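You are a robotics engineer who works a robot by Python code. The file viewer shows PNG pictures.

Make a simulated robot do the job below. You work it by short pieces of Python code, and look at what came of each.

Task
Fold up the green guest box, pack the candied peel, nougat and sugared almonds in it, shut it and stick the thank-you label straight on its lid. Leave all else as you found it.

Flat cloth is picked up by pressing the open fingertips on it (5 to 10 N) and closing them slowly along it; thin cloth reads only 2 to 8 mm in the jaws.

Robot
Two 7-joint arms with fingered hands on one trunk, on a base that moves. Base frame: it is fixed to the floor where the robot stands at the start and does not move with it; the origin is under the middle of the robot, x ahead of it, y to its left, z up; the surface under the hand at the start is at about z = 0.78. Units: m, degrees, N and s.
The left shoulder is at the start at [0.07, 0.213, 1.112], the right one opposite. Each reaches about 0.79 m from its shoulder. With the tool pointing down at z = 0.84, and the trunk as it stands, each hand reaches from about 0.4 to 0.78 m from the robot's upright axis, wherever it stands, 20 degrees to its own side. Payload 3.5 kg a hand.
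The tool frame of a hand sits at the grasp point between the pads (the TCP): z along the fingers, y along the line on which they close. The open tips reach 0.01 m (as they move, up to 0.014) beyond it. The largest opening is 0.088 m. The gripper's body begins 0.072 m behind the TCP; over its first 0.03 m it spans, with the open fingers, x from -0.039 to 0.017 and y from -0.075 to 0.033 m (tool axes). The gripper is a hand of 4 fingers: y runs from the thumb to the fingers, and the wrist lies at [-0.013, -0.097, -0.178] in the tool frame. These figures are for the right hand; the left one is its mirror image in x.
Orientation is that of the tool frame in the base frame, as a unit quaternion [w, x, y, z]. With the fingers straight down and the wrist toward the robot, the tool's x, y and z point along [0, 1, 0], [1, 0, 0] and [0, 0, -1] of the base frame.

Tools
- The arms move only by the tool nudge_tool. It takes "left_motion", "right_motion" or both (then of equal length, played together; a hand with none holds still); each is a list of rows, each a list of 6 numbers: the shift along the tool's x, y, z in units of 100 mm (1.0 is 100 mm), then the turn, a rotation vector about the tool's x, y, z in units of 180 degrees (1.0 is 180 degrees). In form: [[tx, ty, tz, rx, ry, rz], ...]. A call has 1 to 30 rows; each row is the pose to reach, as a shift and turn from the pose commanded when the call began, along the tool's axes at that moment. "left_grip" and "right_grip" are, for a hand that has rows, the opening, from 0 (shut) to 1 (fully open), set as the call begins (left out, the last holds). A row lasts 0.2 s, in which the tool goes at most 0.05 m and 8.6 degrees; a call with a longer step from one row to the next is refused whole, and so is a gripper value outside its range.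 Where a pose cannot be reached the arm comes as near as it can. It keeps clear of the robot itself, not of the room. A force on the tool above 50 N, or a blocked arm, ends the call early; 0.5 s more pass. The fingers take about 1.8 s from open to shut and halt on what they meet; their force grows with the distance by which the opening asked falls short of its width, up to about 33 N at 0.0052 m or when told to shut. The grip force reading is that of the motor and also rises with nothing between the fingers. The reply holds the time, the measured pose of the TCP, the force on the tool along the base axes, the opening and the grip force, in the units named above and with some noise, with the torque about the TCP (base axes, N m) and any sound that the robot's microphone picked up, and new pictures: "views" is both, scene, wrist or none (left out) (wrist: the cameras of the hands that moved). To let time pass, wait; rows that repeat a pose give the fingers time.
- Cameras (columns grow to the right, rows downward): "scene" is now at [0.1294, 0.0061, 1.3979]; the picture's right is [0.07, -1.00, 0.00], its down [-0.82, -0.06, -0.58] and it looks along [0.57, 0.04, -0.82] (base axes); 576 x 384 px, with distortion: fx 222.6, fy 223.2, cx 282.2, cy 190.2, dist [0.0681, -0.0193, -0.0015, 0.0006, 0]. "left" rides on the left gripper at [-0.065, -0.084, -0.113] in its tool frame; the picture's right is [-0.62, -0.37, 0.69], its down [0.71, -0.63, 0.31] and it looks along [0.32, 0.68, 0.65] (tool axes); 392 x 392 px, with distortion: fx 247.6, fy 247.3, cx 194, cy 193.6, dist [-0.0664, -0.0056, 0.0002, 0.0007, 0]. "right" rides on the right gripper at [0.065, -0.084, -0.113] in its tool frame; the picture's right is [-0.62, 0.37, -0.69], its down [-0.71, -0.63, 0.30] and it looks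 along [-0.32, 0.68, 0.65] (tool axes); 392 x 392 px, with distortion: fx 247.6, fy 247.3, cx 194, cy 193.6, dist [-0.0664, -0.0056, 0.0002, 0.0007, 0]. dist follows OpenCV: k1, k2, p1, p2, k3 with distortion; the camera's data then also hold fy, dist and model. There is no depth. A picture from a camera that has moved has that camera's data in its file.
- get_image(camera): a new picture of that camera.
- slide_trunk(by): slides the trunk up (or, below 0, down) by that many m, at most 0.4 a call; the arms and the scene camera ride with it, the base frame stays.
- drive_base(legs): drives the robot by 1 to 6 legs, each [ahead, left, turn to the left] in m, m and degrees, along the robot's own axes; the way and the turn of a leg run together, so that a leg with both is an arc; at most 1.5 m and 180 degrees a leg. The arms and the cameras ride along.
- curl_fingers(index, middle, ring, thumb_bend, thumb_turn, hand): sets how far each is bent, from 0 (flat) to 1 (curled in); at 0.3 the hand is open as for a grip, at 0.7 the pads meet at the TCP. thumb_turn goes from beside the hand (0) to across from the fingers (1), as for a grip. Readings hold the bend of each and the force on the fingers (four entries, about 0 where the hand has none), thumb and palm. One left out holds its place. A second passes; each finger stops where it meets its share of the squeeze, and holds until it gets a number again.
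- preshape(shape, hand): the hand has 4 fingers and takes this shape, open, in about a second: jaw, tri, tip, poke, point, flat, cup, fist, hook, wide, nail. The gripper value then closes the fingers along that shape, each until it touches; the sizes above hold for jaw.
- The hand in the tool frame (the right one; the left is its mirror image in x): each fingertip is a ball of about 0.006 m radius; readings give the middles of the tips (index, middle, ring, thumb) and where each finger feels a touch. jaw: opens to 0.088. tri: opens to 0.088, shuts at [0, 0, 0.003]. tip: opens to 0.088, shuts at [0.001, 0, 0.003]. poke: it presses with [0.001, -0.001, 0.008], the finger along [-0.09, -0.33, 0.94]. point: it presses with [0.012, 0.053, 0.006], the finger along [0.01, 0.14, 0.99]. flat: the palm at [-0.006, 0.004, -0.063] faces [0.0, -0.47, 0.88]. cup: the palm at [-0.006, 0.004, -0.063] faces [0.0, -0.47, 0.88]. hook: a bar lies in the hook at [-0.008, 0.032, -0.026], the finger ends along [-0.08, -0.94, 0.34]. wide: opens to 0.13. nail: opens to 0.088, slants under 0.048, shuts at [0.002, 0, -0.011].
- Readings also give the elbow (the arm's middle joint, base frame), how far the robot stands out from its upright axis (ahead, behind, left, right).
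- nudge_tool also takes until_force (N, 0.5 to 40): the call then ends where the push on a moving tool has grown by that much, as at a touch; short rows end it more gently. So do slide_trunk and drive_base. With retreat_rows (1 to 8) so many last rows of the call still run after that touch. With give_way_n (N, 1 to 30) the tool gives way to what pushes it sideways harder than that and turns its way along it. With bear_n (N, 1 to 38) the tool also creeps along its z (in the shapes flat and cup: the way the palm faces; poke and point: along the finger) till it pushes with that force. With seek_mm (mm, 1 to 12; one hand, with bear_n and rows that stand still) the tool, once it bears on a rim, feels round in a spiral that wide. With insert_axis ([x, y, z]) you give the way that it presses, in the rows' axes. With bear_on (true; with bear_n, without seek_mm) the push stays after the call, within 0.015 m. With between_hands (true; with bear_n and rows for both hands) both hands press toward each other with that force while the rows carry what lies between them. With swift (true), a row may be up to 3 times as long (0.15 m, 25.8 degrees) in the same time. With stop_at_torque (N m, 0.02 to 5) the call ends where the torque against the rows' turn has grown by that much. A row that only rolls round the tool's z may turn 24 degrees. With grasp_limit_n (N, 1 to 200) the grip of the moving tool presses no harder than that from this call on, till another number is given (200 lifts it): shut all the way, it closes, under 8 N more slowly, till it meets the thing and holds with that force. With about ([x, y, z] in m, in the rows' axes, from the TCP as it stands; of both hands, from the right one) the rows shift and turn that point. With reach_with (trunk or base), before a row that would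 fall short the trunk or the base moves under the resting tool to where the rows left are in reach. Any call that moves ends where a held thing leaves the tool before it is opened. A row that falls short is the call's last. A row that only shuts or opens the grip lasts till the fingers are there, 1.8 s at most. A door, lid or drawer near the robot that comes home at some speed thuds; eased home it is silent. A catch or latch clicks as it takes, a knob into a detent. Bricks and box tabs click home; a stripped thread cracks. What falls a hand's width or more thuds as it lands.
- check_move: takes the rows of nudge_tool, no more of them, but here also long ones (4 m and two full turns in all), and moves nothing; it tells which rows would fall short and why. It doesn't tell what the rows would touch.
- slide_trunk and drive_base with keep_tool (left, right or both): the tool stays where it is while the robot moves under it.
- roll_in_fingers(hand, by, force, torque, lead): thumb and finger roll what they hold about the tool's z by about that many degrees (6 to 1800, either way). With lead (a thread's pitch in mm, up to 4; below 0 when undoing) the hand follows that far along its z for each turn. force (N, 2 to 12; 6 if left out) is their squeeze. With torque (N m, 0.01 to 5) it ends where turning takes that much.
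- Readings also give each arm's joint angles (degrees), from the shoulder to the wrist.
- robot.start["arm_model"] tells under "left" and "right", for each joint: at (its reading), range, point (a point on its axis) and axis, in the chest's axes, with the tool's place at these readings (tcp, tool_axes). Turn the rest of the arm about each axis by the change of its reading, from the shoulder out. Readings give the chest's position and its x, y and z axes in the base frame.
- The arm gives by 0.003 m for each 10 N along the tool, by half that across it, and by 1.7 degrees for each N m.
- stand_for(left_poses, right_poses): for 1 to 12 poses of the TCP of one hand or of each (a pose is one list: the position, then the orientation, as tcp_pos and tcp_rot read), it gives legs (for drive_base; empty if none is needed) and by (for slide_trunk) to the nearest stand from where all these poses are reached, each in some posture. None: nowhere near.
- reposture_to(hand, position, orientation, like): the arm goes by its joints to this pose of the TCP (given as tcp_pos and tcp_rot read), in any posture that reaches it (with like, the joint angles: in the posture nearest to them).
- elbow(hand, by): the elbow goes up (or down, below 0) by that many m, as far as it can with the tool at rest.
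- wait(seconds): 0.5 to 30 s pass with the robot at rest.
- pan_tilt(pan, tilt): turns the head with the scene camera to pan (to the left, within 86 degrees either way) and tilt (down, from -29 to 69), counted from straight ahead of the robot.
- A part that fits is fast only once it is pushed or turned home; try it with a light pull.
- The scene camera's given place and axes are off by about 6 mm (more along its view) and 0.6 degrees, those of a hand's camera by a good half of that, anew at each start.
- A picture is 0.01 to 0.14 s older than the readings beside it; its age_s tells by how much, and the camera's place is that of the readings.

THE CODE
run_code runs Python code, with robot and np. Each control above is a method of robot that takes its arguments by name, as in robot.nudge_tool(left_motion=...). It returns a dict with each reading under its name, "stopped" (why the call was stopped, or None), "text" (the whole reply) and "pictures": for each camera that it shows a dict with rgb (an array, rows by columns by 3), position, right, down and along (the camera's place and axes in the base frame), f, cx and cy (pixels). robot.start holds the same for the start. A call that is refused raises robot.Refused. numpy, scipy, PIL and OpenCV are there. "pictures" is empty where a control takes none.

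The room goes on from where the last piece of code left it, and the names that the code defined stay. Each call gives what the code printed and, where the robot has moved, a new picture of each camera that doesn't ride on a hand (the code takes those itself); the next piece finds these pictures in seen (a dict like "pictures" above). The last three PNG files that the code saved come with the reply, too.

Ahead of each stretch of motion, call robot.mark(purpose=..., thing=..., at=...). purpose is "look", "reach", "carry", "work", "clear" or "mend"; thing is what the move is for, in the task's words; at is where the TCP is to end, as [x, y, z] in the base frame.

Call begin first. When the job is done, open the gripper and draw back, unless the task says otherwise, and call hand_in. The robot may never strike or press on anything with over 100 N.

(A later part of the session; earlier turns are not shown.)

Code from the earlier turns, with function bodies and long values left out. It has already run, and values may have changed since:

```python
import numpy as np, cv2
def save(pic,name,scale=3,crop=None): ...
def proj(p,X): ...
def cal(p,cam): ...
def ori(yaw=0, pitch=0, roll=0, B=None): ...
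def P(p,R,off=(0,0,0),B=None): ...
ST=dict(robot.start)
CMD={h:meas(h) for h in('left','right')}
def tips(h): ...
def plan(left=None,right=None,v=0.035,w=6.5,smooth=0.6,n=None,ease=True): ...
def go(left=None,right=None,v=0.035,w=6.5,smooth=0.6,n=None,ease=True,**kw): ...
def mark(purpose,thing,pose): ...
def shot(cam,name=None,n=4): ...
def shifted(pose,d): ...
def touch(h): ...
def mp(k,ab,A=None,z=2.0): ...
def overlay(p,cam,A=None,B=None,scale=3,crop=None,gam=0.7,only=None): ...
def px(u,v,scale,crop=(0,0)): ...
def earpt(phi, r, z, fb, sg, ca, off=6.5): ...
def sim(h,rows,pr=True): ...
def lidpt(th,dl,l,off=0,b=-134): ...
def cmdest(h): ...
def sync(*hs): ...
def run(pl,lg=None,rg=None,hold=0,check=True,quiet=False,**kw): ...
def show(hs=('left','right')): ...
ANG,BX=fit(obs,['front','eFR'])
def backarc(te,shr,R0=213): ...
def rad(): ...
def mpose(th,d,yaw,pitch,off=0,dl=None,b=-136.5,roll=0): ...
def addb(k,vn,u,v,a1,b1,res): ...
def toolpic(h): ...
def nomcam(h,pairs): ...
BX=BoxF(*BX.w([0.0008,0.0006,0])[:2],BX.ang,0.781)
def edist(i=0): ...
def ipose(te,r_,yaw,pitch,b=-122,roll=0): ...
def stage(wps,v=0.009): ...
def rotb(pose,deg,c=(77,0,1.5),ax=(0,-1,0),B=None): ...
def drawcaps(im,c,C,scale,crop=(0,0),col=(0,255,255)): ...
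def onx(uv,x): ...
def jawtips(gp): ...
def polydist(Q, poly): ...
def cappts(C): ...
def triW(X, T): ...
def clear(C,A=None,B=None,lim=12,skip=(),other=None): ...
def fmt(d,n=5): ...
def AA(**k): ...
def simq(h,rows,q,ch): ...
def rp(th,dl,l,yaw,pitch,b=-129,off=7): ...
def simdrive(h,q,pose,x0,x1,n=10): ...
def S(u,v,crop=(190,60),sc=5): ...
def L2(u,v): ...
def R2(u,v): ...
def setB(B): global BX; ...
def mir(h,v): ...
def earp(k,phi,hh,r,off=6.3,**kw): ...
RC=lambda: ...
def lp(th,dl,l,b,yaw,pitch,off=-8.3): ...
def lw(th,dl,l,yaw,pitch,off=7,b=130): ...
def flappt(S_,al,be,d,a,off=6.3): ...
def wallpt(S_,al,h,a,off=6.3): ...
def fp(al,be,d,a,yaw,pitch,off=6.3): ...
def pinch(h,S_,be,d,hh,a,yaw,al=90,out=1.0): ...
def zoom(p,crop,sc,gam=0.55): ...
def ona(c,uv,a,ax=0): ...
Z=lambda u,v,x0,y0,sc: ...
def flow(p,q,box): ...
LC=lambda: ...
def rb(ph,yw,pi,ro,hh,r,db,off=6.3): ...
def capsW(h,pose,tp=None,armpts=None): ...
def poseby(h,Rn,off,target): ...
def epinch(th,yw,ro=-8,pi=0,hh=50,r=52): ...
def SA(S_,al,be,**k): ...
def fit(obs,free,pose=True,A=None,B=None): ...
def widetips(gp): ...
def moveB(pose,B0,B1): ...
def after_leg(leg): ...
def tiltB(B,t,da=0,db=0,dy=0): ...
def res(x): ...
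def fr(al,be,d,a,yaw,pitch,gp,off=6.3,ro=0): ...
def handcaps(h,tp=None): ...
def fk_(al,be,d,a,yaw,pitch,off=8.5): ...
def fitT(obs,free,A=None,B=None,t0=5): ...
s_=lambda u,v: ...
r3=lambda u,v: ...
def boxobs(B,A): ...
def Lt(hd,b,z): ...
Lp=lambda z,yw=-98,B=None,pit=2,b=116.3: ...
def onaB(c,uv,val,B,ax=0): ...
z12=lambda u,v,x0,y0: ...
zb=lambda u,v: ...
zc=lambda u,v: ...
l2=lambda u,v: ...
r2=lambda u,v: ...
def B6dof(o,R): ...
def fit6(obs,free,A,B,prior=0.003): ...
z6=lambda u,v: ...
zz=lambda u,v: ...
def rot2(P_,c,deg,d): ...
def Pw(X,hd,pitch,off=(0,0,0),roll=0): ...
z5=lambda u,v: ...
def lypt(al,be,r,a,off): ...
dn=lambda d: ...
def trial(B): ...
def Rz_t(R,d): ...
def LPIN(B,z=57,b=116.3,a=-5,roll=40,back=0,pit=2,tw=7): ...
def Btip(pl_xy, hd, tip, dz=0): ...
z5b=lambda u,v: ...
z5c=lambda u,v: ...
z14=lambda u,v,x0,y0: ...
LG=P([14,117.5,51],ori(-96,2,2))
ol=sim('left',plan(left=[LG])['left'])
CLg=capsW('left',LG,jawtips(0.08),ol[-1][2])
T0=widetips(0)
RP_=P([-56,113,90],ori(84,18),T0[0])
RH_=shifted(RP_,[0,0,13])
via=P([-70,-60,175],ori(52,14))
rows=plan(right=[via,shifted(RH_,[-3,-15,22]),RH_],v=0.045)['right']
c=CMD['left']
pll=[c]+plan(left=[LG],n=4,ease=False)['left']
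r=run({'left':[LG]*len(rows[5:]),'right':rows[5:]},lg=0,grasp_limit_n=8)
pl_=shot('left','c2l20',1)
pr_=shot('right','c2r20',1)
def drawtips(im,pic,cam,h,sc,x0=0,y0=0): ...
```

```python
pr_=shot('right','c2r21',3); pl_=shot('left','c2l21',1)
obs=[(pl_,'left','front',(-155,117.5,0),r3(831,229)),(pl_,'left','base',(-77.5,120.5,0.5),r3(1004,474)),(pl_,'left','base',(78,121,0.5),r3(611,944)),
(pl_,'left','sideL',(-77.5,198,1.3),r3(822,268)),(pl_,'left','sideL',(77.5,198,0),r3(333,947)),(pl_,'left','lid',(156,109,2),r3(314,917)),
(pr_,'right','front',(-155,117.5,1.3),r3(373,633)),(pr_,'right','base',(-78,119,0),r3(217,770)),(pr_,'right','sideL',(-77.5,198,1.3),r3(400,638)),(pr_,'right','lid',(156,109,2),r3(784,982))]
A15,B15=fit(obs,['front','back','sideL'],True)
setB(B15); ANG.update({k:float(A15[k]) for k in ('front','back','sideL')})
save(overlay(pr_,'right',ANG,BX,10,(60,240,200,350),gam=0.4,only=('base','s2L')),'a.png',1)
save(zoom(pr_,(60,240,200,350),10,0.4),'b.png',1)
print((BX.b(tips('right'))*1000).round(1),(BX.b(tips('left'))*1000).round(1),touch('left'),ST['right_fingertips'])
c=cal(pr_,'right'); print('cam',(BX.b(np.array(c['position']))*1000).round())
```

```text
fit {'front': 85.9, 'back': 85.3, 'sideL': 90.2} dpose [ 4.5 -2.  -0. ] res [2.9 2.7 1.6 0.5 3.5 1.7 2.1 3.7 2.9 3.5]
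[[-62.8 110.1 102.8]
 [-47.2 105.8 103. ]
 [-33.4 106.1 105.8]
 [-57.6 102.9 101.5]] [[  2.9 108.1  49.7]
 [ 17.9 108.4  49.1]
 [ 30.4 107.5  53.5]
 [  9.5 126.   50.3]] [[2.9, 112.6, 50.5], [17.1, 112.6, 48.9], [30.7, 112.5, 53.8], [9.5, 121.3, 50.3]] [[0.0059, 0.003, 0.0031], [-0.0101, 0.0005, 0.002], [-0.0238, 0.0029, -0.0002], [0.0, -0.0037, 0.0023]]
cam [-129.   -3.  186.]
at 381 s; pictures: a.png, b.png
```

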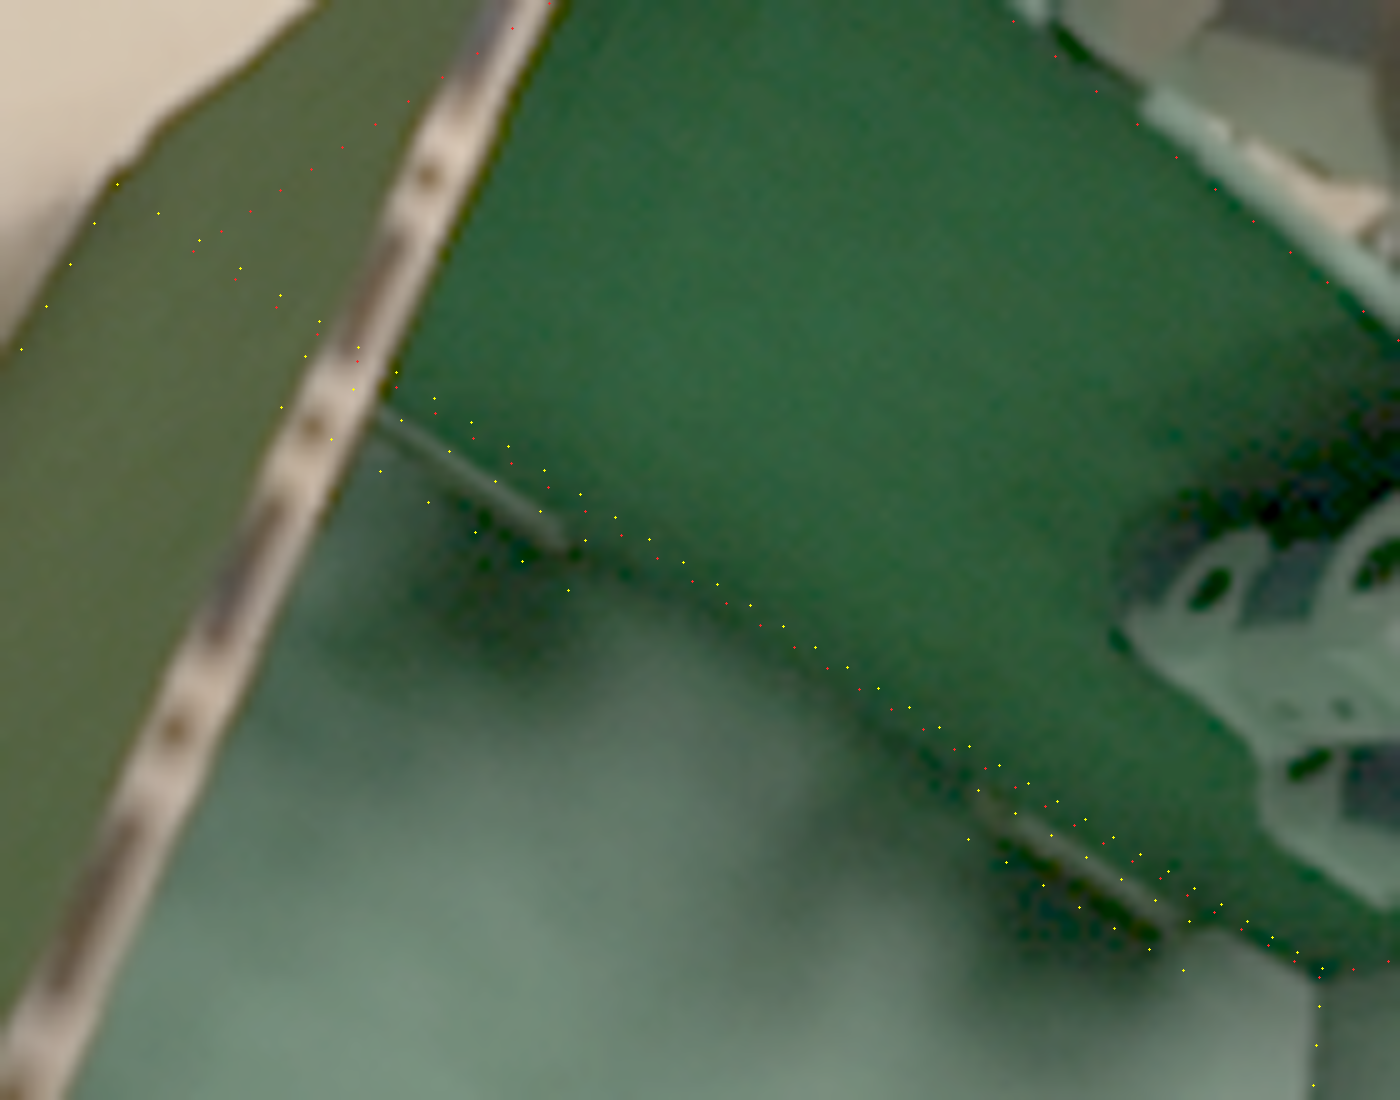

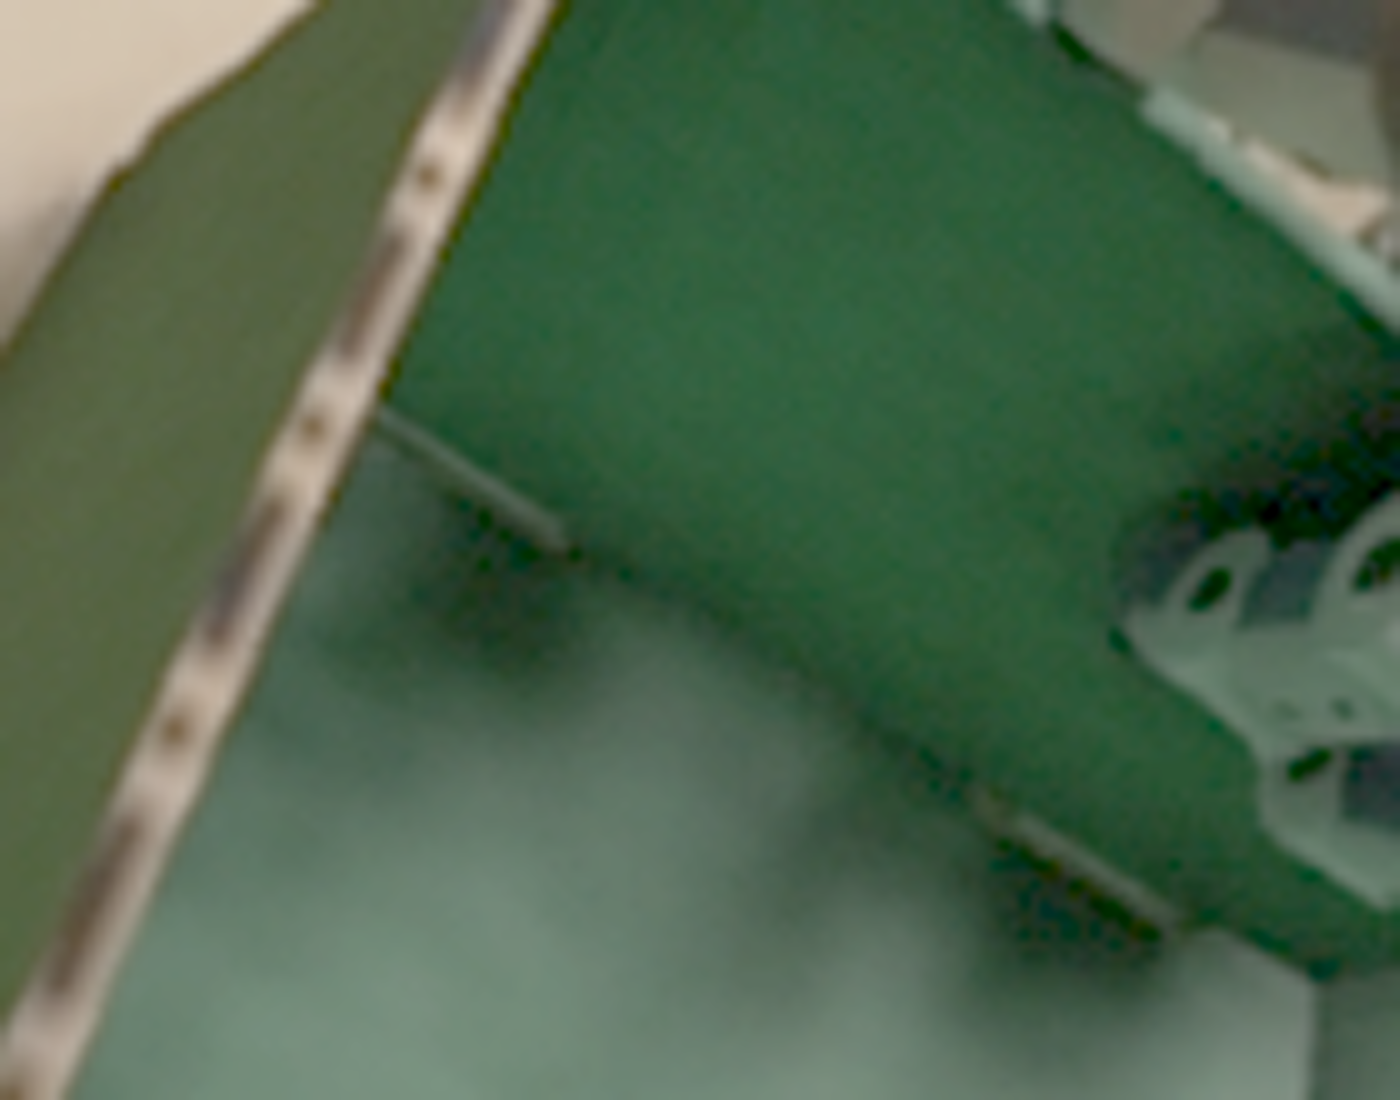

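```python
T1=widetips(0.1); mid_=(T1[0]+T1[1])/2
RPz=lambda z,b=112.8:P([-48,b,z],ori(88,16),mid_)
mark('work','guest box left inner flap (press its tabs home)',RPz(84))
r=run({'left':[LG]*3,'right':[RPz(100,112),RPz(96),RPz(94)]},lg=0,rg=0.1,grasp_limit_n=12)
```

```text
t 382.0 stopped: None
  !! ['stops so far: 1']
  left tcp [  9.1 119.1  51.6] err [-0.3 -0.5  0.6] F [ 0.1  0.2 -0.1] mF None w 0.0097 ff [3.6, 4.0, 0.8, 0.0, 8.3, 0.0] q [100.  19.  63. 104.  26.  -3. -90.] elb [0.25 0.61 1.15]
     tips [[2.1, 108.8, 49.5], [18.2, 108.4, 50.5], [30.4, 107.5, 53.5], [9.3, 126.2, 49.0]] touch [[2.5, 112.6, 49.9], [17.8, 113.5, 50.0], [31.1, 111.8, 54.3], [10.0, 121.4, 50.0]]
  right tcp [-51.6  97.2  94.2] err [-0.9 -2.4  0.6] F [ 0.4 -0.4 -0.8] mF None w 0.0129 ff [0.1, 0.0, 0.0, 0.0, 0.1, 0.0] q [127.   3. -14. 116. -64. -22. -92.] elb [0.36 0.1  1.27]
     tips [[-56.3, 110.3, 94.8], [-40.7, 109.7, 95.7], [-27.6, 109.0, 97.3], [-51.2, 85.0, 89.3]] touch None
at 382 s; pictures: scene
```

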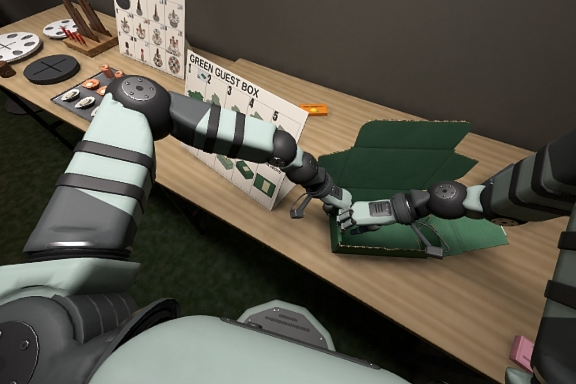

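```python
rows=[RPz(92,115.6)]+[RPz(z,115.6) for z in (89,86,83.5,81,78.5,76)]
r=run({'right':rows},until_force=18)
show(['left'])
pr_=shot('right','c2r22',2); pl_=shot('left','c2l22',1)
save(drawtips(overlay(pl_,'left',ANG,BX,3,only=('base',)),pl_,'left','right',3),'a.png',1)
save(zoom(pr_,(60,190,270,360),7,0.4),'b.png',1)
```

```text
t 383.9 stopped: stopped in row 7 (right hand): the force on the tool changed by as much as was asked; the commanded pose now lies on the row's line, as far along as the tool got
  !! ['stops so far: 1', "stopped in row 7 (right hand): the force on the tool changed by as much as was asked; the commanded pose now lies on the row's line, as far along as the tool got"]
  right tcp [-51.8 100.6  87.8] err [-0.1 -0.4  1.4] F [-0.5 -1.6  4.6] mF None w 0.0127 ff [2.2, 2.6, 0.1, 0.1, 0.0, 0.0] q [126.   4. -14. 115. -64. -21. -92.] elb [0.36 0.1  1.27]
     tips [[-56.9, 113.9, 87.4], [-42.7, 112.4, 88.3], [-28.0, 112.4, 91.2], [-53.5, 88.5, 81.1]] touch [[-56.2, 115.0, 82.1], [-45.5, 114.9, 82.3], None, None]
t 383.9 stopped: stopped in row 7 (right hand): the force on the tool changed by as much as was asked; the commanded pose now lies on the row's line, as far along as the tool got
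  !! ['stops so far: 1', "stopped in row 7 (right hand): the force on the tool changed by as much as was asked; the commanded pose now lies on the row's line, as far along as the tool got"]
  left tcp [  9.1 119.3  51.8] err [-0.3 -0.2  0.8] F [-0.7  1.5  2.4] mF None w 0.0079 ff [3.9, 4.4, 0.3, 0.1, 9.7, 0.0] q [100.  19.  63. 104.  26.  -3. -90.] elb [0.25 0.61 1.15]
     tips [[2.0, 109.0, 49.7], [18.2, 108.6, 50.7], [30.4, 108.4, 53.0], [9.3, 126.4, 49.2]] touch [[2.7, 112.9, 50.2], [19.0, 113.0, 50.3], [30.3, 111.7, 52.5], [8.4, 122.3, 49.7]]
at 384 s; pictures: scene, a.png, b.png
```

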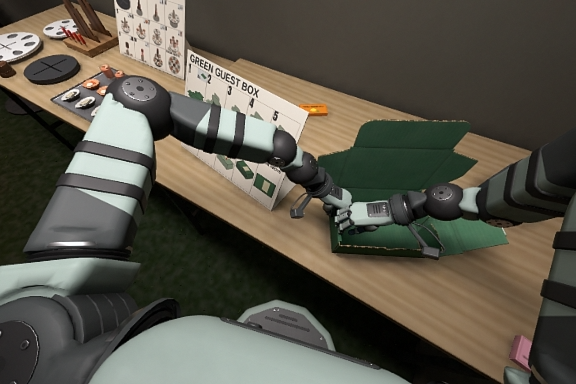

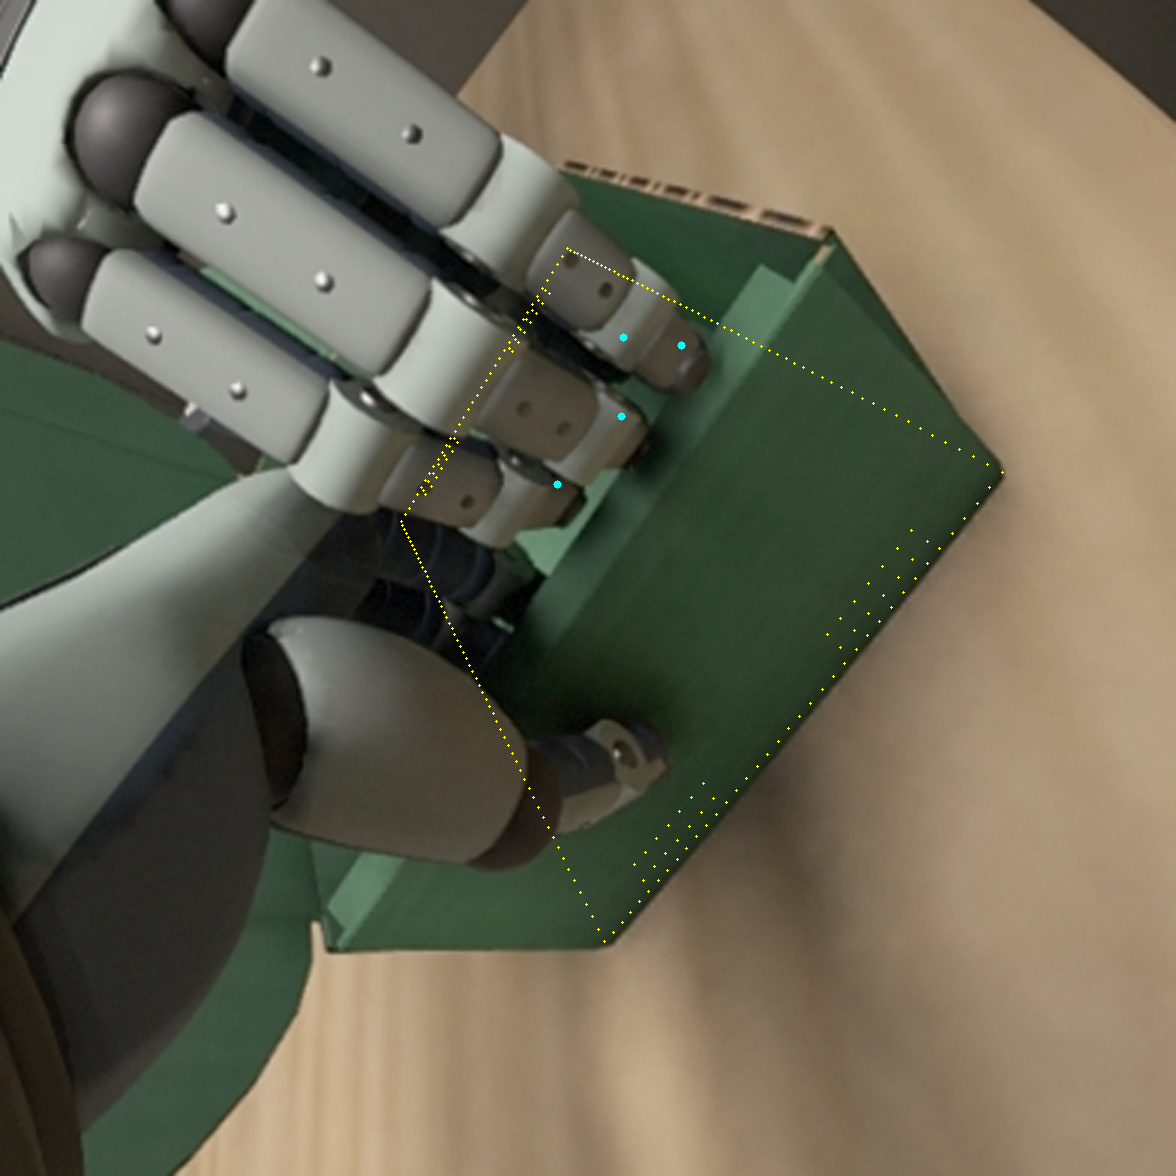

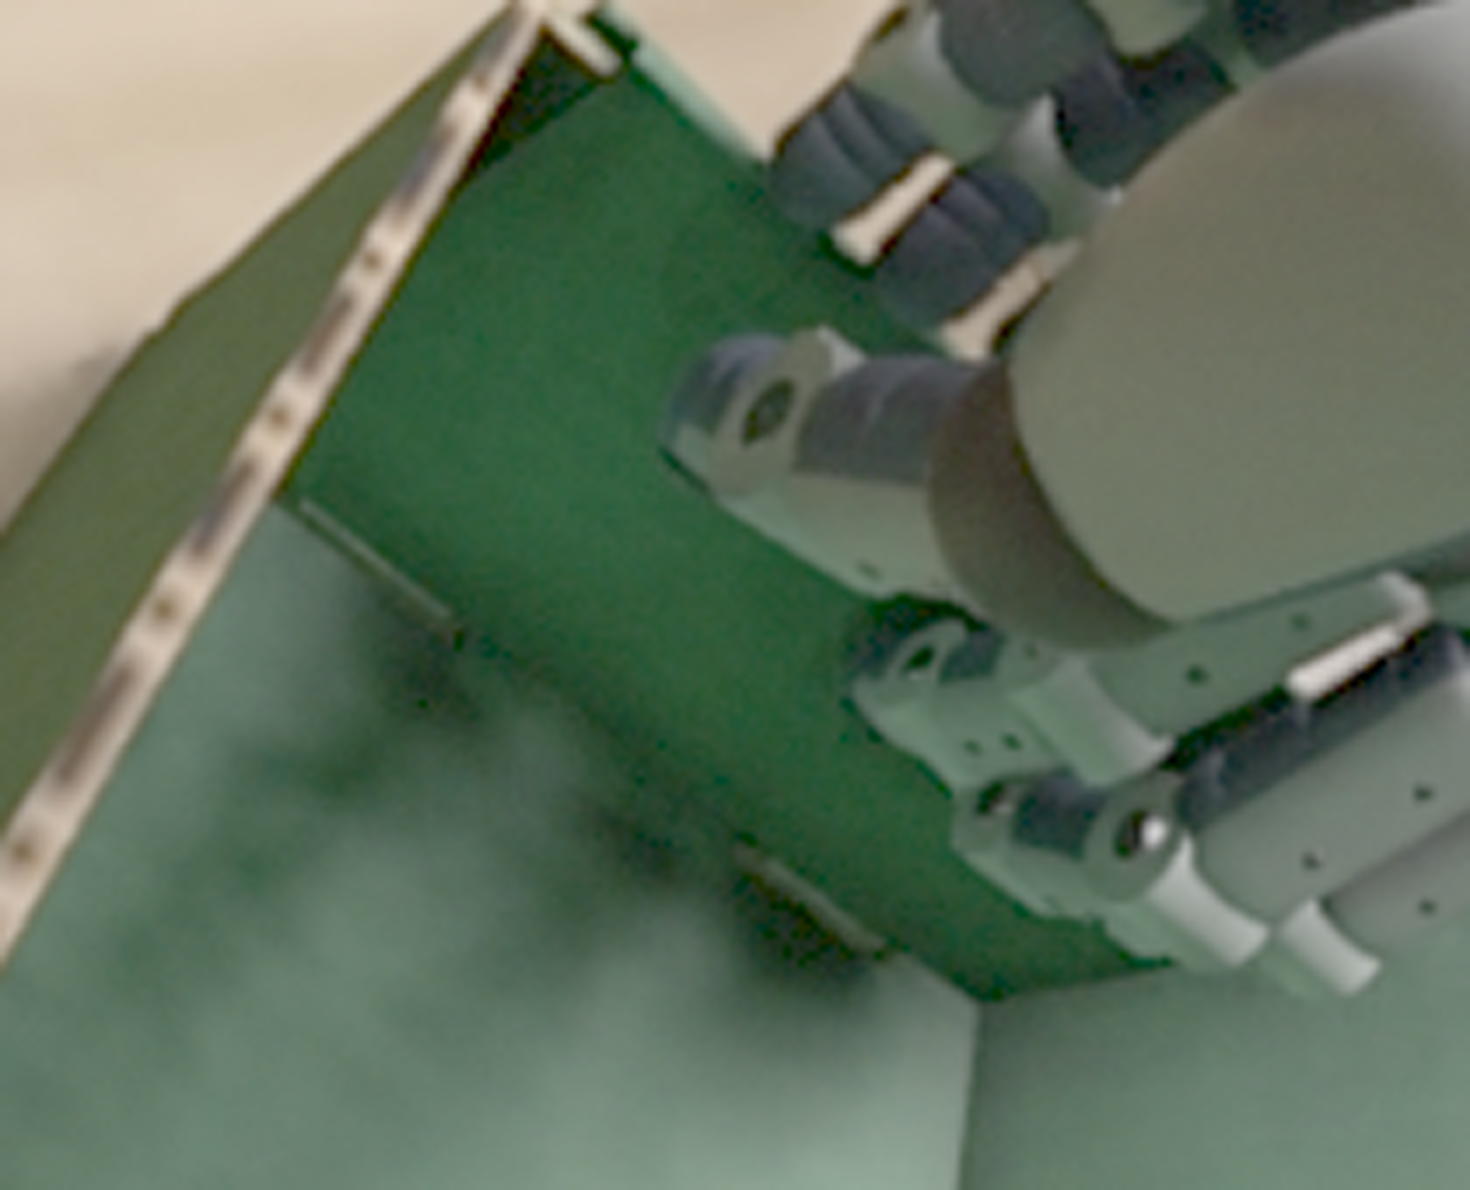

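```python
ANG.update(eFR=85,eBR=85)
G2=0.22; T2=widetips(G2); CLp=LC()
for yw,pit,ro,aa in ((88,0,-8,30),(85,5,-12,30),(80,0,-10,30)):
    EP=P([aa,-121,57],ori(yw,pit,ro)); EH=(EP[0]-EP[1][:,2]*0.045,EP[1])
    c=CMD['right']
    rows=plan(right=[shifted(c,[-2,-4,14]),P([-25,20,120],ori(86,10,ro/2)),shifted(EH,[-3,10,6]),EH],v=0.04)['right']; o=sim('right',rows+[EP])
    print(yw,pit,ro,len(rows),min(oo[2][3:6,1].min() for oo in o).round(3),fmt(clear(capsW('right',EP,T2,o[-1][2]),ANG,BX,lim=22,other=CLp),9))
    print('    ',fmt(clear(capsW('right',rotb(EP,8),widetips(0.03),o[-1][2]),AA(back=91),BX,lim=15,skip=('eBR',)),6))
    print('    path',[fmt(clear(capsW('right',po,T2,oo[2]),ANG,BX,lim=15,other=CLp),1) for po,oo in zip(rows,o)])
```

```text
right sim: maxerr 0.0002 minmargin 20 elbow y range 0.016 0.095 end q [116.  20. -22.  77. -62. -38. -91.]
88 0 -8 8 -0.05 eBR/th2:10 eBR/th3:11 eBR/ring3:12 eBR/th1:13 eBR/mid3:14 sideR/th3:14 eBR/idx3:15 eBR/thenar:17 sideR/th2:19
     
    path ['other palm/ring1:4', 'other palm/ring2:1', 'other palm/ring2:27', '', '', '', '', '']
right sim: maxerr 0.0002 minmargin 18 elbow y range -0.007 0.095 end q [115.  25. -21.  78. -65. -35. -93.]
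85 5 -12 8 -0.075 eBR/th2:10 eBR/th3:11 eBR/ring3:11 sideR/th3:13 eBR/mid3:14 eBR/th1:14 eBR/idx3:15 sideR/th2:17 eBR/ring2:17
     s2R/cam:7
    path ['other palm/ring1:4', 'other palm/ring2:2', 'other palm/ring2:28', '', '', '', '', '']
right sim: maxerr 0.0002 minmargin 20 elbow y range 0.019 0.095 end q [119.  19. -25.  85. -60. -29. -91.]
80 0 -10 8 -0.051 eBR/th2:9 eBR/ring3:9 eBR/th3:11 eBR/mid3:12 eBR/th1:13 sideR/th3:14 eBR/idx3:15 eBR/ring2:16 eBR/thenar:17
     eFR/th1:14
    path ['other palm/ring1:4', 'other palm/ring2:1', 'other palm/ring2:27', '', '', '', '', '']
at 384 s; pictures: none, as the robot has not moved
```

```python
EP=P([30,-121,57],ori(86,0,-8)); EH=(EP[0]-EP[1][:,2]*0.042,EP[1]); c=CMD['right']
rows=plan(right=[shifted(c,[-5,-8,12]),P([-35,20,120],ori(86,10,-4)),shifted(EH,[-3,10,6]),EH],v=0.04)['right']
print([fmt(clear(capsW('right',po,T1,None),ANG,BX,lim=15,other=CLp),1) for po in rows])
mark('reach','guest box back wall (by its right ear)',EP)
r=run({'right':rows},rg=G2)
pr_=shot('right','c2r23',1); pl_=shot('left','c2l23',1); p=shot('scene','c2s23',1)
save(overlay(pr_,'right',ANG,BX,3),'a.png',1)
save(overlay(pl_,'left',ANG,BX,3),'b.png',1)
```

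```text
['other palm/ring1:6', 'other palm/ring2:10', '', '', '', '', '', '']
t 386.7 stopped: None
  !! ['stops so far: 1']
  right tcp [  25.1 -120.8  101.3] err [ 1.  -0.2  2.7] F [-1.   0.2 -0.3] mF None w 0.0278 ff [0.0, 0.1, 0.1, 0.0, 0.0, 0.1] q [125.  19. -26.  84. -62. -39. -89.] elb [0.37 0.02 1.25]
     tips [[22.5, -100.4, 97.7], [37.4, -101.5, 98.9], [48.7, -101.1, 104.3], [24.5, -142.1, 98.2]] touch None
at 387 s; pictures: scene, a.png, b.png
```

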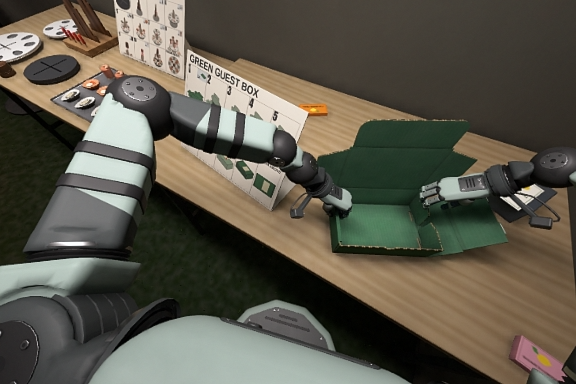

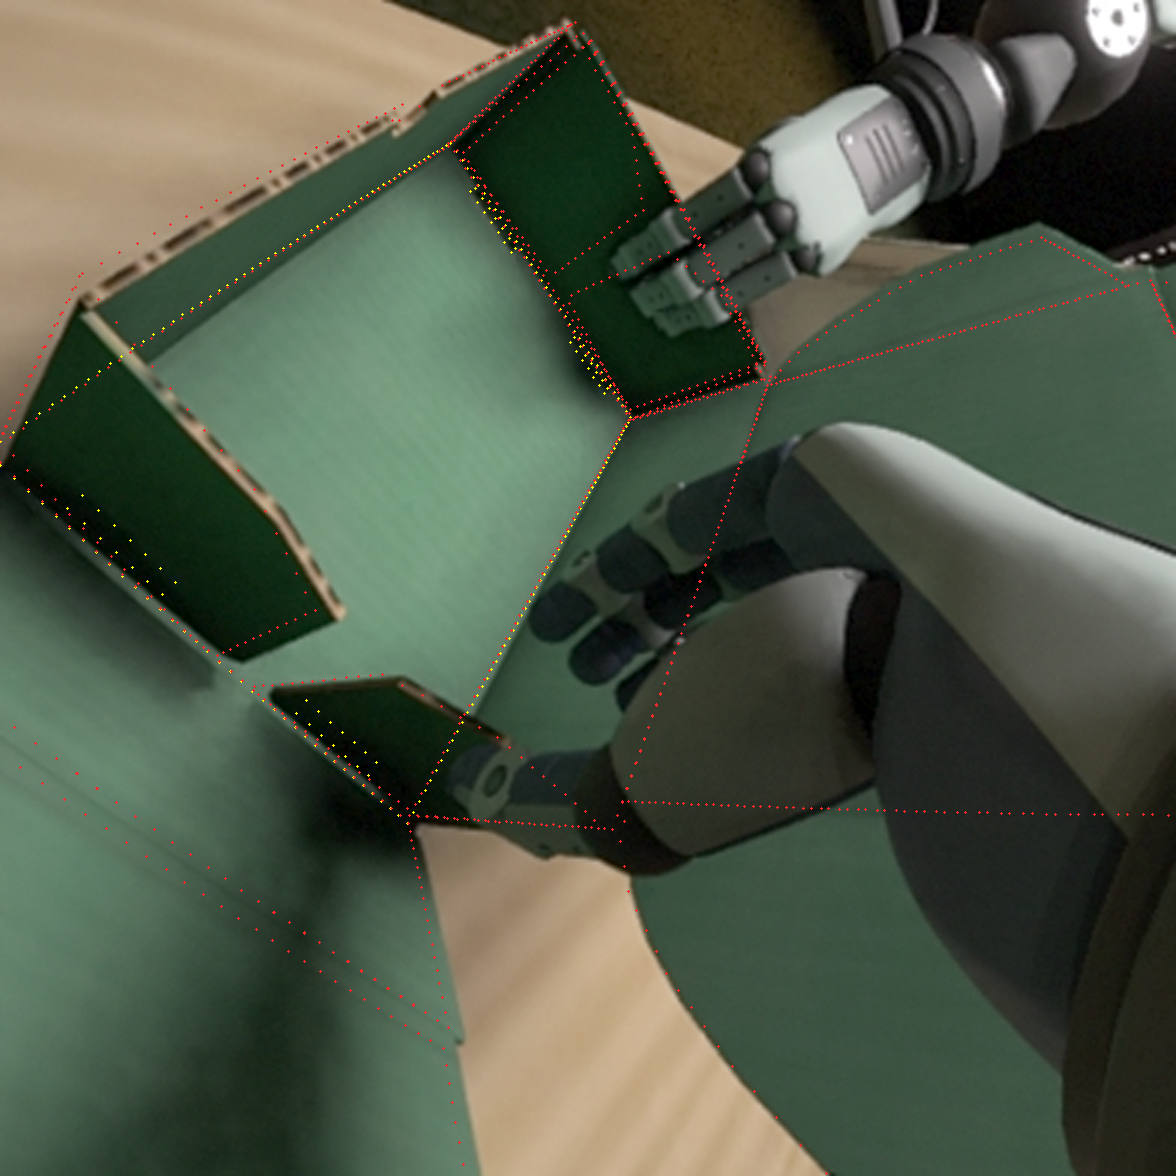

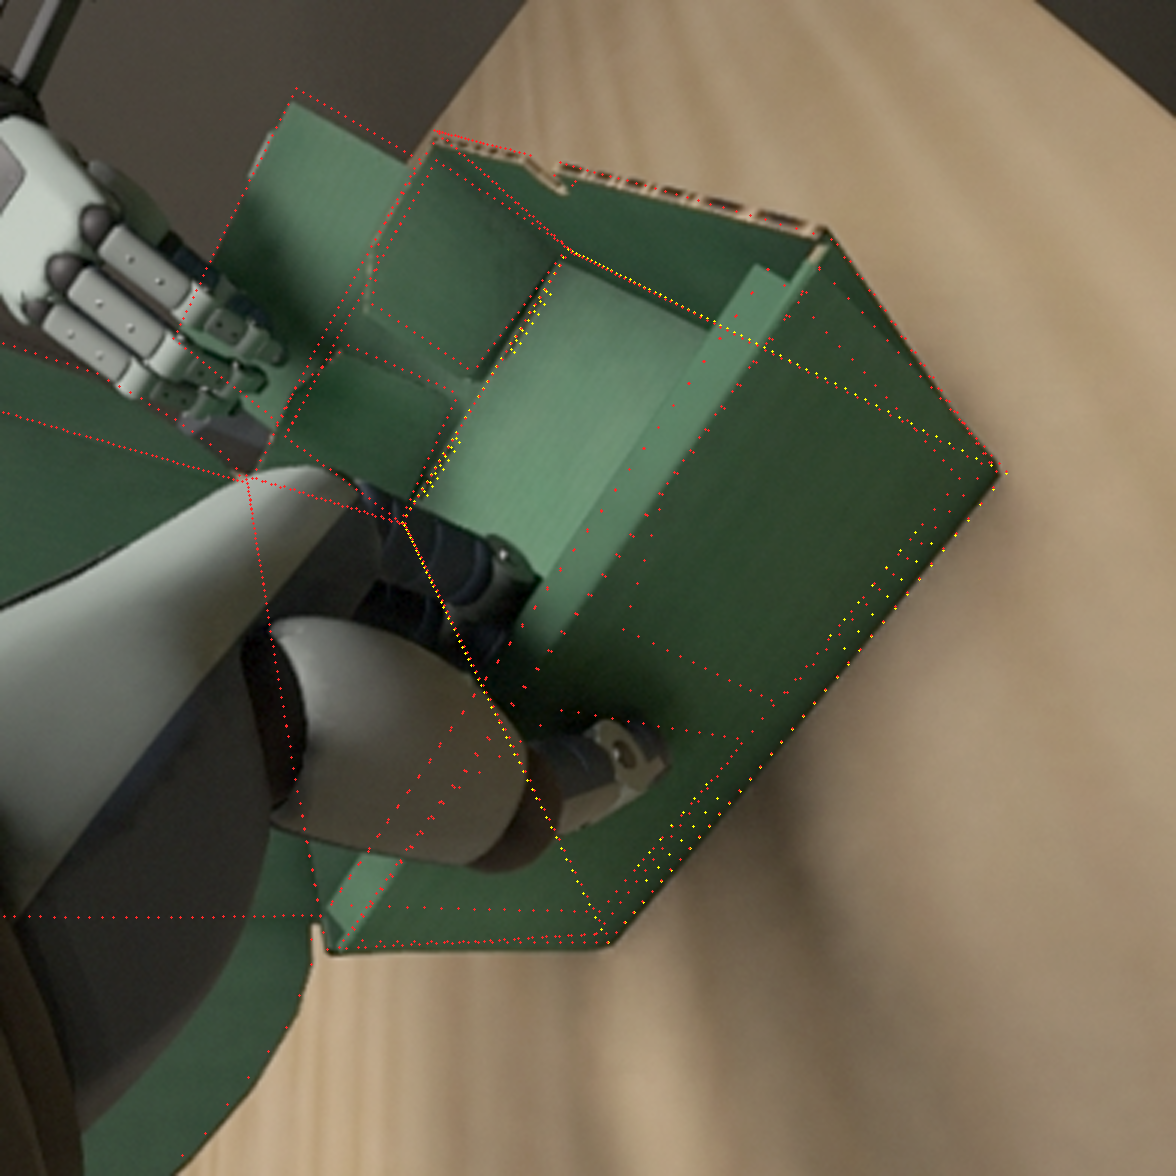

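```python
obs=[(pr_,'right','front',(-155,-117.5,0.5),r3(84,298)),(pr_,'right','eFR',(-150,-162.5,1.3),r3(279,512)),(pr_,'right','eFR',(-136,-189,0.5),r3(341,616)),(pr_,'right','eFR',(-83,-189,0),r3(243,660)),
(pr_,'right','eBR',(136,-189,0.5),r3(402,681)),(pr_,'right','eBR',(83,-189,0),r3(271,691)),(pr_,'right','base',(78,-120,2),r3(415,826)),(pr_,'right','base',(75.5,112,2.6),r3(629,416)),(pr_,'right','front',(-155,117.5,1.3),r3(569,22)),(pr_,'right','back',(156,117.5,1.3),r3(764,373)),(pr_,'right','sideR',(77.5,-198,2),r3(465,1041))]
A16,B16=fit(obs,['front','back','eFR','eBR','sideR'],True)
dB=(BX.b(B16.o)*1000).round(1); print(dB,B16.ang-BX.ang)
EP=P([30,-119.5,56],ori(86,0,-8,B=B16),B=B16)
r=go(right=[EP],v=0.015,quiet=True); assert not r['stopped']
r=run({'right':[EP]},rg=0,grasp_limit_n=22)
```

```text
fit {'front': 86.1, 'back': 85.4, 'eFR': 90.1, 'eBR': 88.8, 'sideR': 45.2} dpose [ 1.8 -1.1  1.6] res [1.4 1.5 0.1 1.3 0.5 0.6 2.  1.5 1.  1.9 1. ]
[ 1.8 -1.1  0. ] 1.5954022526693912
t 389.9 stopped: None
  !! ['stops so far: 1']
  right tcp [  35.8 -118.3   58.5] err [0.7 1.4 2.5] F [ 0.4  2.1 -0.4] mF [-0.35  0.58 -0.01] w 0.0 ff [12.4, 4.9, 4.3, 0.0, 19.6, 0.1] q [117.  20. -22.  78. -61. -38. -90.] elb [0.39 0.02 1.21]
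     tips [[33.0, -115.2, 55.7], [45.3, -114.5, 57.8], [58.5, -113.0, 62.4], [35.9, -124.3, 57.0]] touch [[32.5, -118.3, 54.6], [45.3, -117.6, 58.3], [58.6, -115.9, 62.0], [35.9, -120.4, 56.8]]
at 390 s; pictures: scene
```

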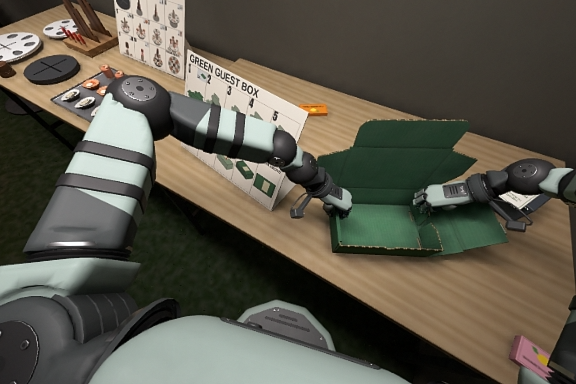

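```python
print(fmt(clear(LC(),AA(back=91.5),BX,lim=25,skip=('sideL','s1L','s2L','eFL','eBL')),4))
rows=[shifted(rotb(EP,d,B=B16),[0,0,z]) for d,z in ((2,-1.5),(4,-2.5),(6,-3),(7.5,-3))]
mark('work','guest box back wall',rows[-1])
r=run({'right':rows},hold=1); show(['left'])
pr_=shot('right','c2r24',1); pl_=shot('left','c2l24',1)
save(overlay(pr_,'right',AA(back=90,eBR=89,eFR=90),B16,3),'a.png',1)
save(overlay(pl_,'left',AA(back=90),BX,3),'b.png',1)
```

```text
wingL/ring_:14 wingL/wrist:16 wingL/fore1:22
t 391.2 stopped: None
  !! ['stops so far: 1']
  right tcp [  28.6 -118.8   51.6] err [0.2 1.  5.2] F [-0.3  1.5  4.7] mF None w 0.0 ff [13.6, 5.3, 3.6, 0.0, 20.2, 0.0] q [ 118.   20.  -26.   85.  -62.  -29. -100.] elb [0.39 0.02 1.22]
     tips [[26.2, -115.7, 48.4], [38.0, -115.0, 52.2], [50.5, -113.5, 58.5], [29.6, -125.1, 50.0]] touch [[25.4, -118.5, 47.6], [38.7, -118.9, 51.1], [51.1, -117.6, 56.5], [28.6, -122.6, 49.9]]
t 391.2 stopped: None
  !! ['stops so far: 1']
  left tcp [  9.3 118.2  52.5] err [-0.1 -1.3  1.5] F [ 1.  -2.7  1.9] mF None w 0.0068 ff [4.7, 5.0, 1.1, 0.0, 8.4, 0.0] q [100.  19.  63. 104.  26.  -3. -90.] elb [0.25 0.62 1.15]
     tips [[2.4, 107.2, 48.8], [17.5, 108.2, 50.2], [31.8, 107.4, 54.0], [9.4, 125.4, 49.9]] touch [[2.6, 112.3, 49.4], [18.3, 112.4, 49.5], [31.1, 111.6, 52.9], [9.0, 120.7, 50.8]]
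at 391 s; pictures: scene, a.png, b.png
```

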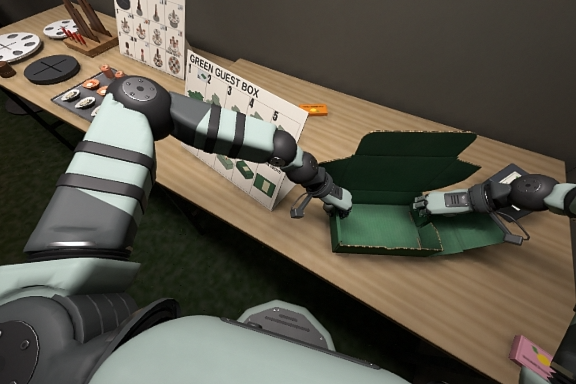

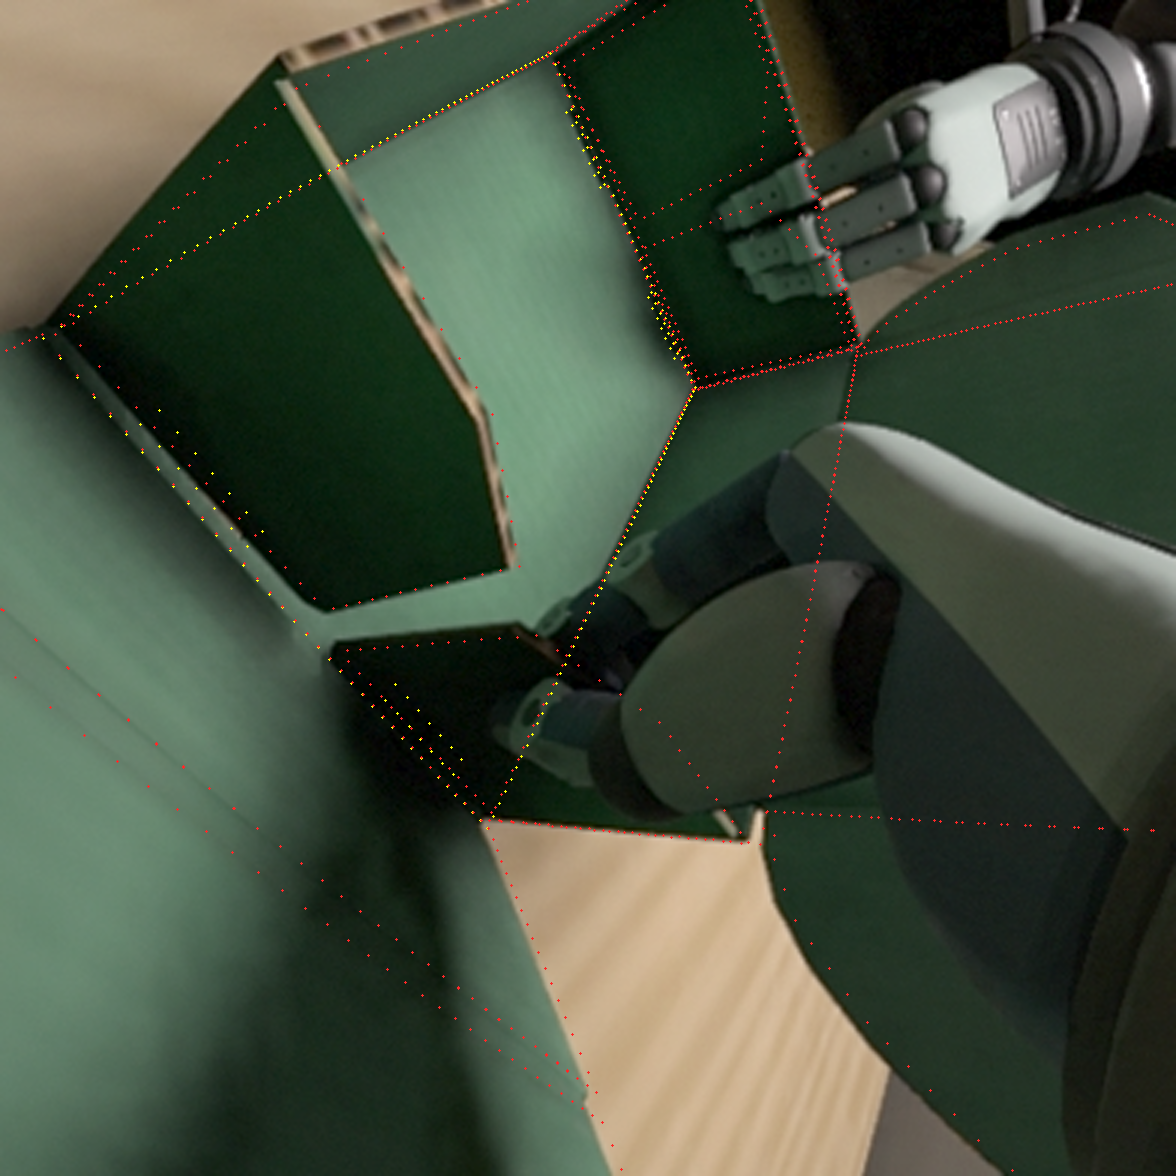

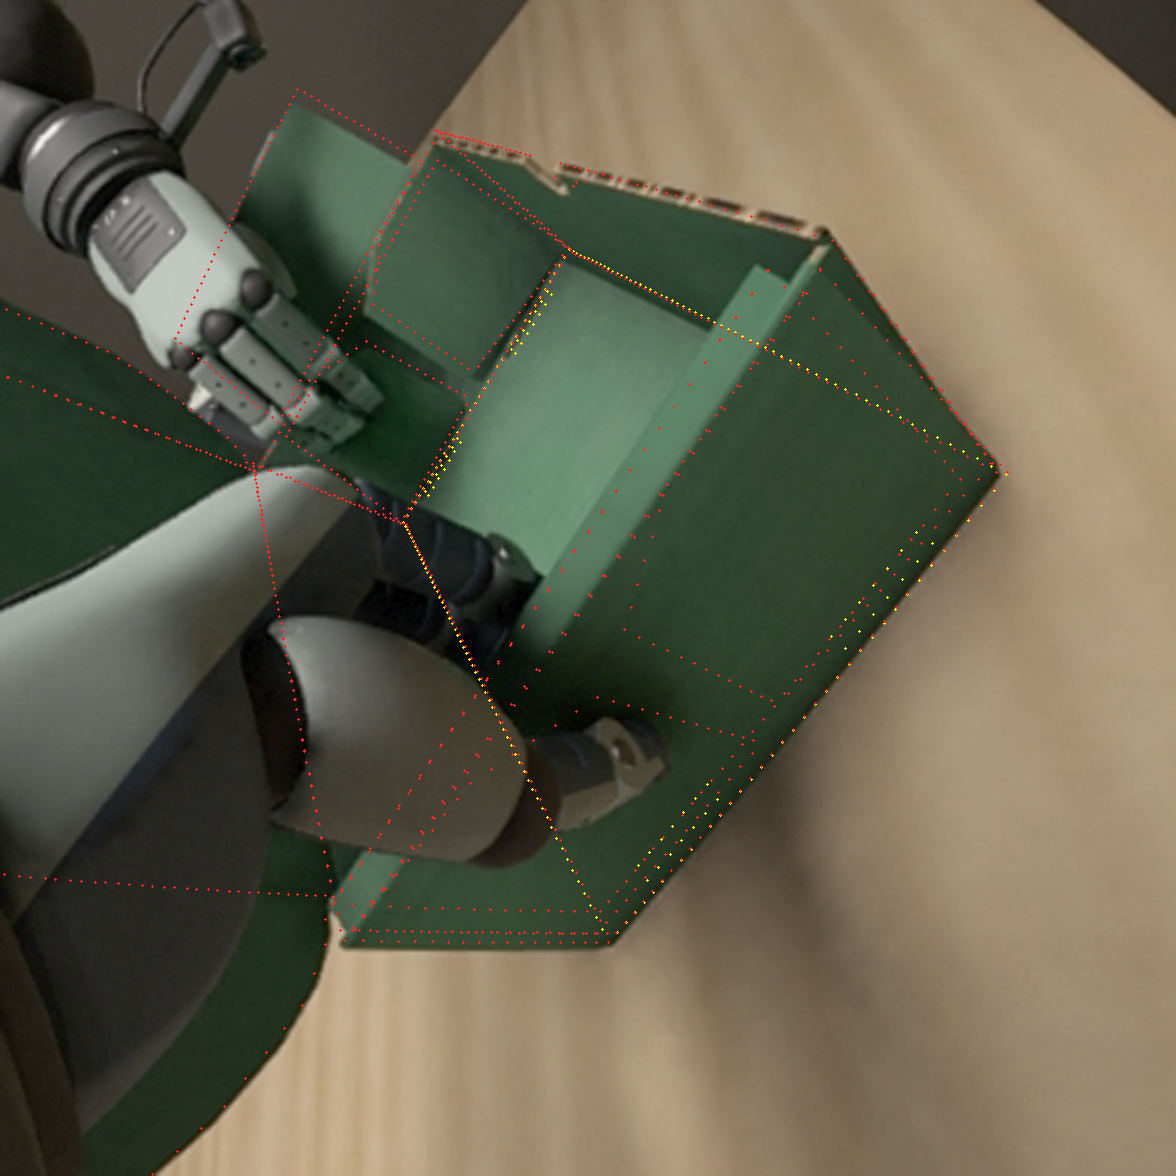

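```python
ANG.update(back=90.3,eBR=89,eFR=90,sideR=45.5); CLp=LC()
for yw,pit,gp in ((45,24,0.28),(35,22,0.26),(55,26,0.36),(45,32,0.32)):
    T_=widetips(gp); R_=ori(yw,pit); d=(BX.R.T@R_)@(T_[3]-T_[0])
    aI=-84.6-d[0]
    po=P([aI,113,87],R_,T_[0])
    rows=plan(right=[shifted(CMD['right'],[0,0,50]),P([-90,0,135],ori(65,14)),shifted(po,[-14,0,20]),shifted(po,[-12,0,4]),po],v=0.04)['right']; o=sim('right',rows)
    print(yw,pit,'idx a',aI.round(1),'thumb',(np.array([aI,113,87])+d).round(1),fmt(clear(capsW('right',po,T_,o[-1][2]),AA(front=90.5),BX,lim=12,other=CLp),9))
```

```text
right sim: maxerr 0.0096 minmargin 0 elbow y range -0.068 0.028 end q [ 122.   38.   -3.  142.  -48.   18. -110.]
45 24 idx a -56.9 thumb [-84.6  78.2  67.3] s1L/idx3:-3 s2L/idx3:-2 front/th3:0 front/th2:3 s2L/mid3:3 sideL/idx3:4 s1L/mid3:4 eFL/idx3:5 s1L/idx2:9
right sim: maxerr 0.0456 minmargin 0 elbow y range -0.184 0.031 end q [  82.   72.   63.  144.    1.   33. -107.]
35 22 idx a -52.7 thumb [-84.6  84.5  69.8] s1L/idx3:-3 s2L/idx3:-2 front/th3:0 front/th2:3 sideL/idx3:4 s2L/mid3:4 s1L/mid3:6 eFL/idx3:6 s1L/idx2:9
right sim: maxerr 0.0003 minmargin 6 elbow y range 0.013 0.029 end q [ 119.   21.  -16.  135.  -68.    5. -107.]
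55 26 idx a -58.4 thumb [-84.6  66.8  61.2] s1L/idx3:-3 s2L/idx3:-2 front/th3:0 s2L/mid3:1 front/th2:2 s1L/mid3:2 sideL/idx3:4 eFL/idx3:5 s1L/idx2:9
right sim: maxerr 0.0003 minmargin 1 elbow y range -0.032 0.028 end q [ 111.   31.  -10.  139.  -72.   13. -119.]
45 32 idx a -56.0 thumb [-84.6  77.3  58.6] s1L/idx3:-3 s2L/idx3:-2 front/th3:0 s2L/mid3:3 front/th2:3 sideL/idx3:4 s1L/mid3:4 eFL/idx3:6 s1L/idx2:9
at 391 s; pictures: none, as the robot has not moved
```

```python
c=CMD['right']
r=run({'left':[CMD['left']]*2,'right':[shifted(c,[0,0,2]),shifted(c,[0,0,3.5])]},lg=0,rg=0.2,grasp_limit_n=16,quiet=True)
FP=P([-38,-118,55],ori(86,0,4,B=B16),B=B16)
rows=plan(right=[shifted(c,[-3,0,8]),shifted(c,[-30,1,10]),FP],v=0.022)['right']
print([fmt(clear(capsW('right',po,widetips(0.2),None),ANG,B16,lim=8),2) for po in rows])
```

```text
['', '', '', '', '', '']
at 392 s; pictures: scene
```

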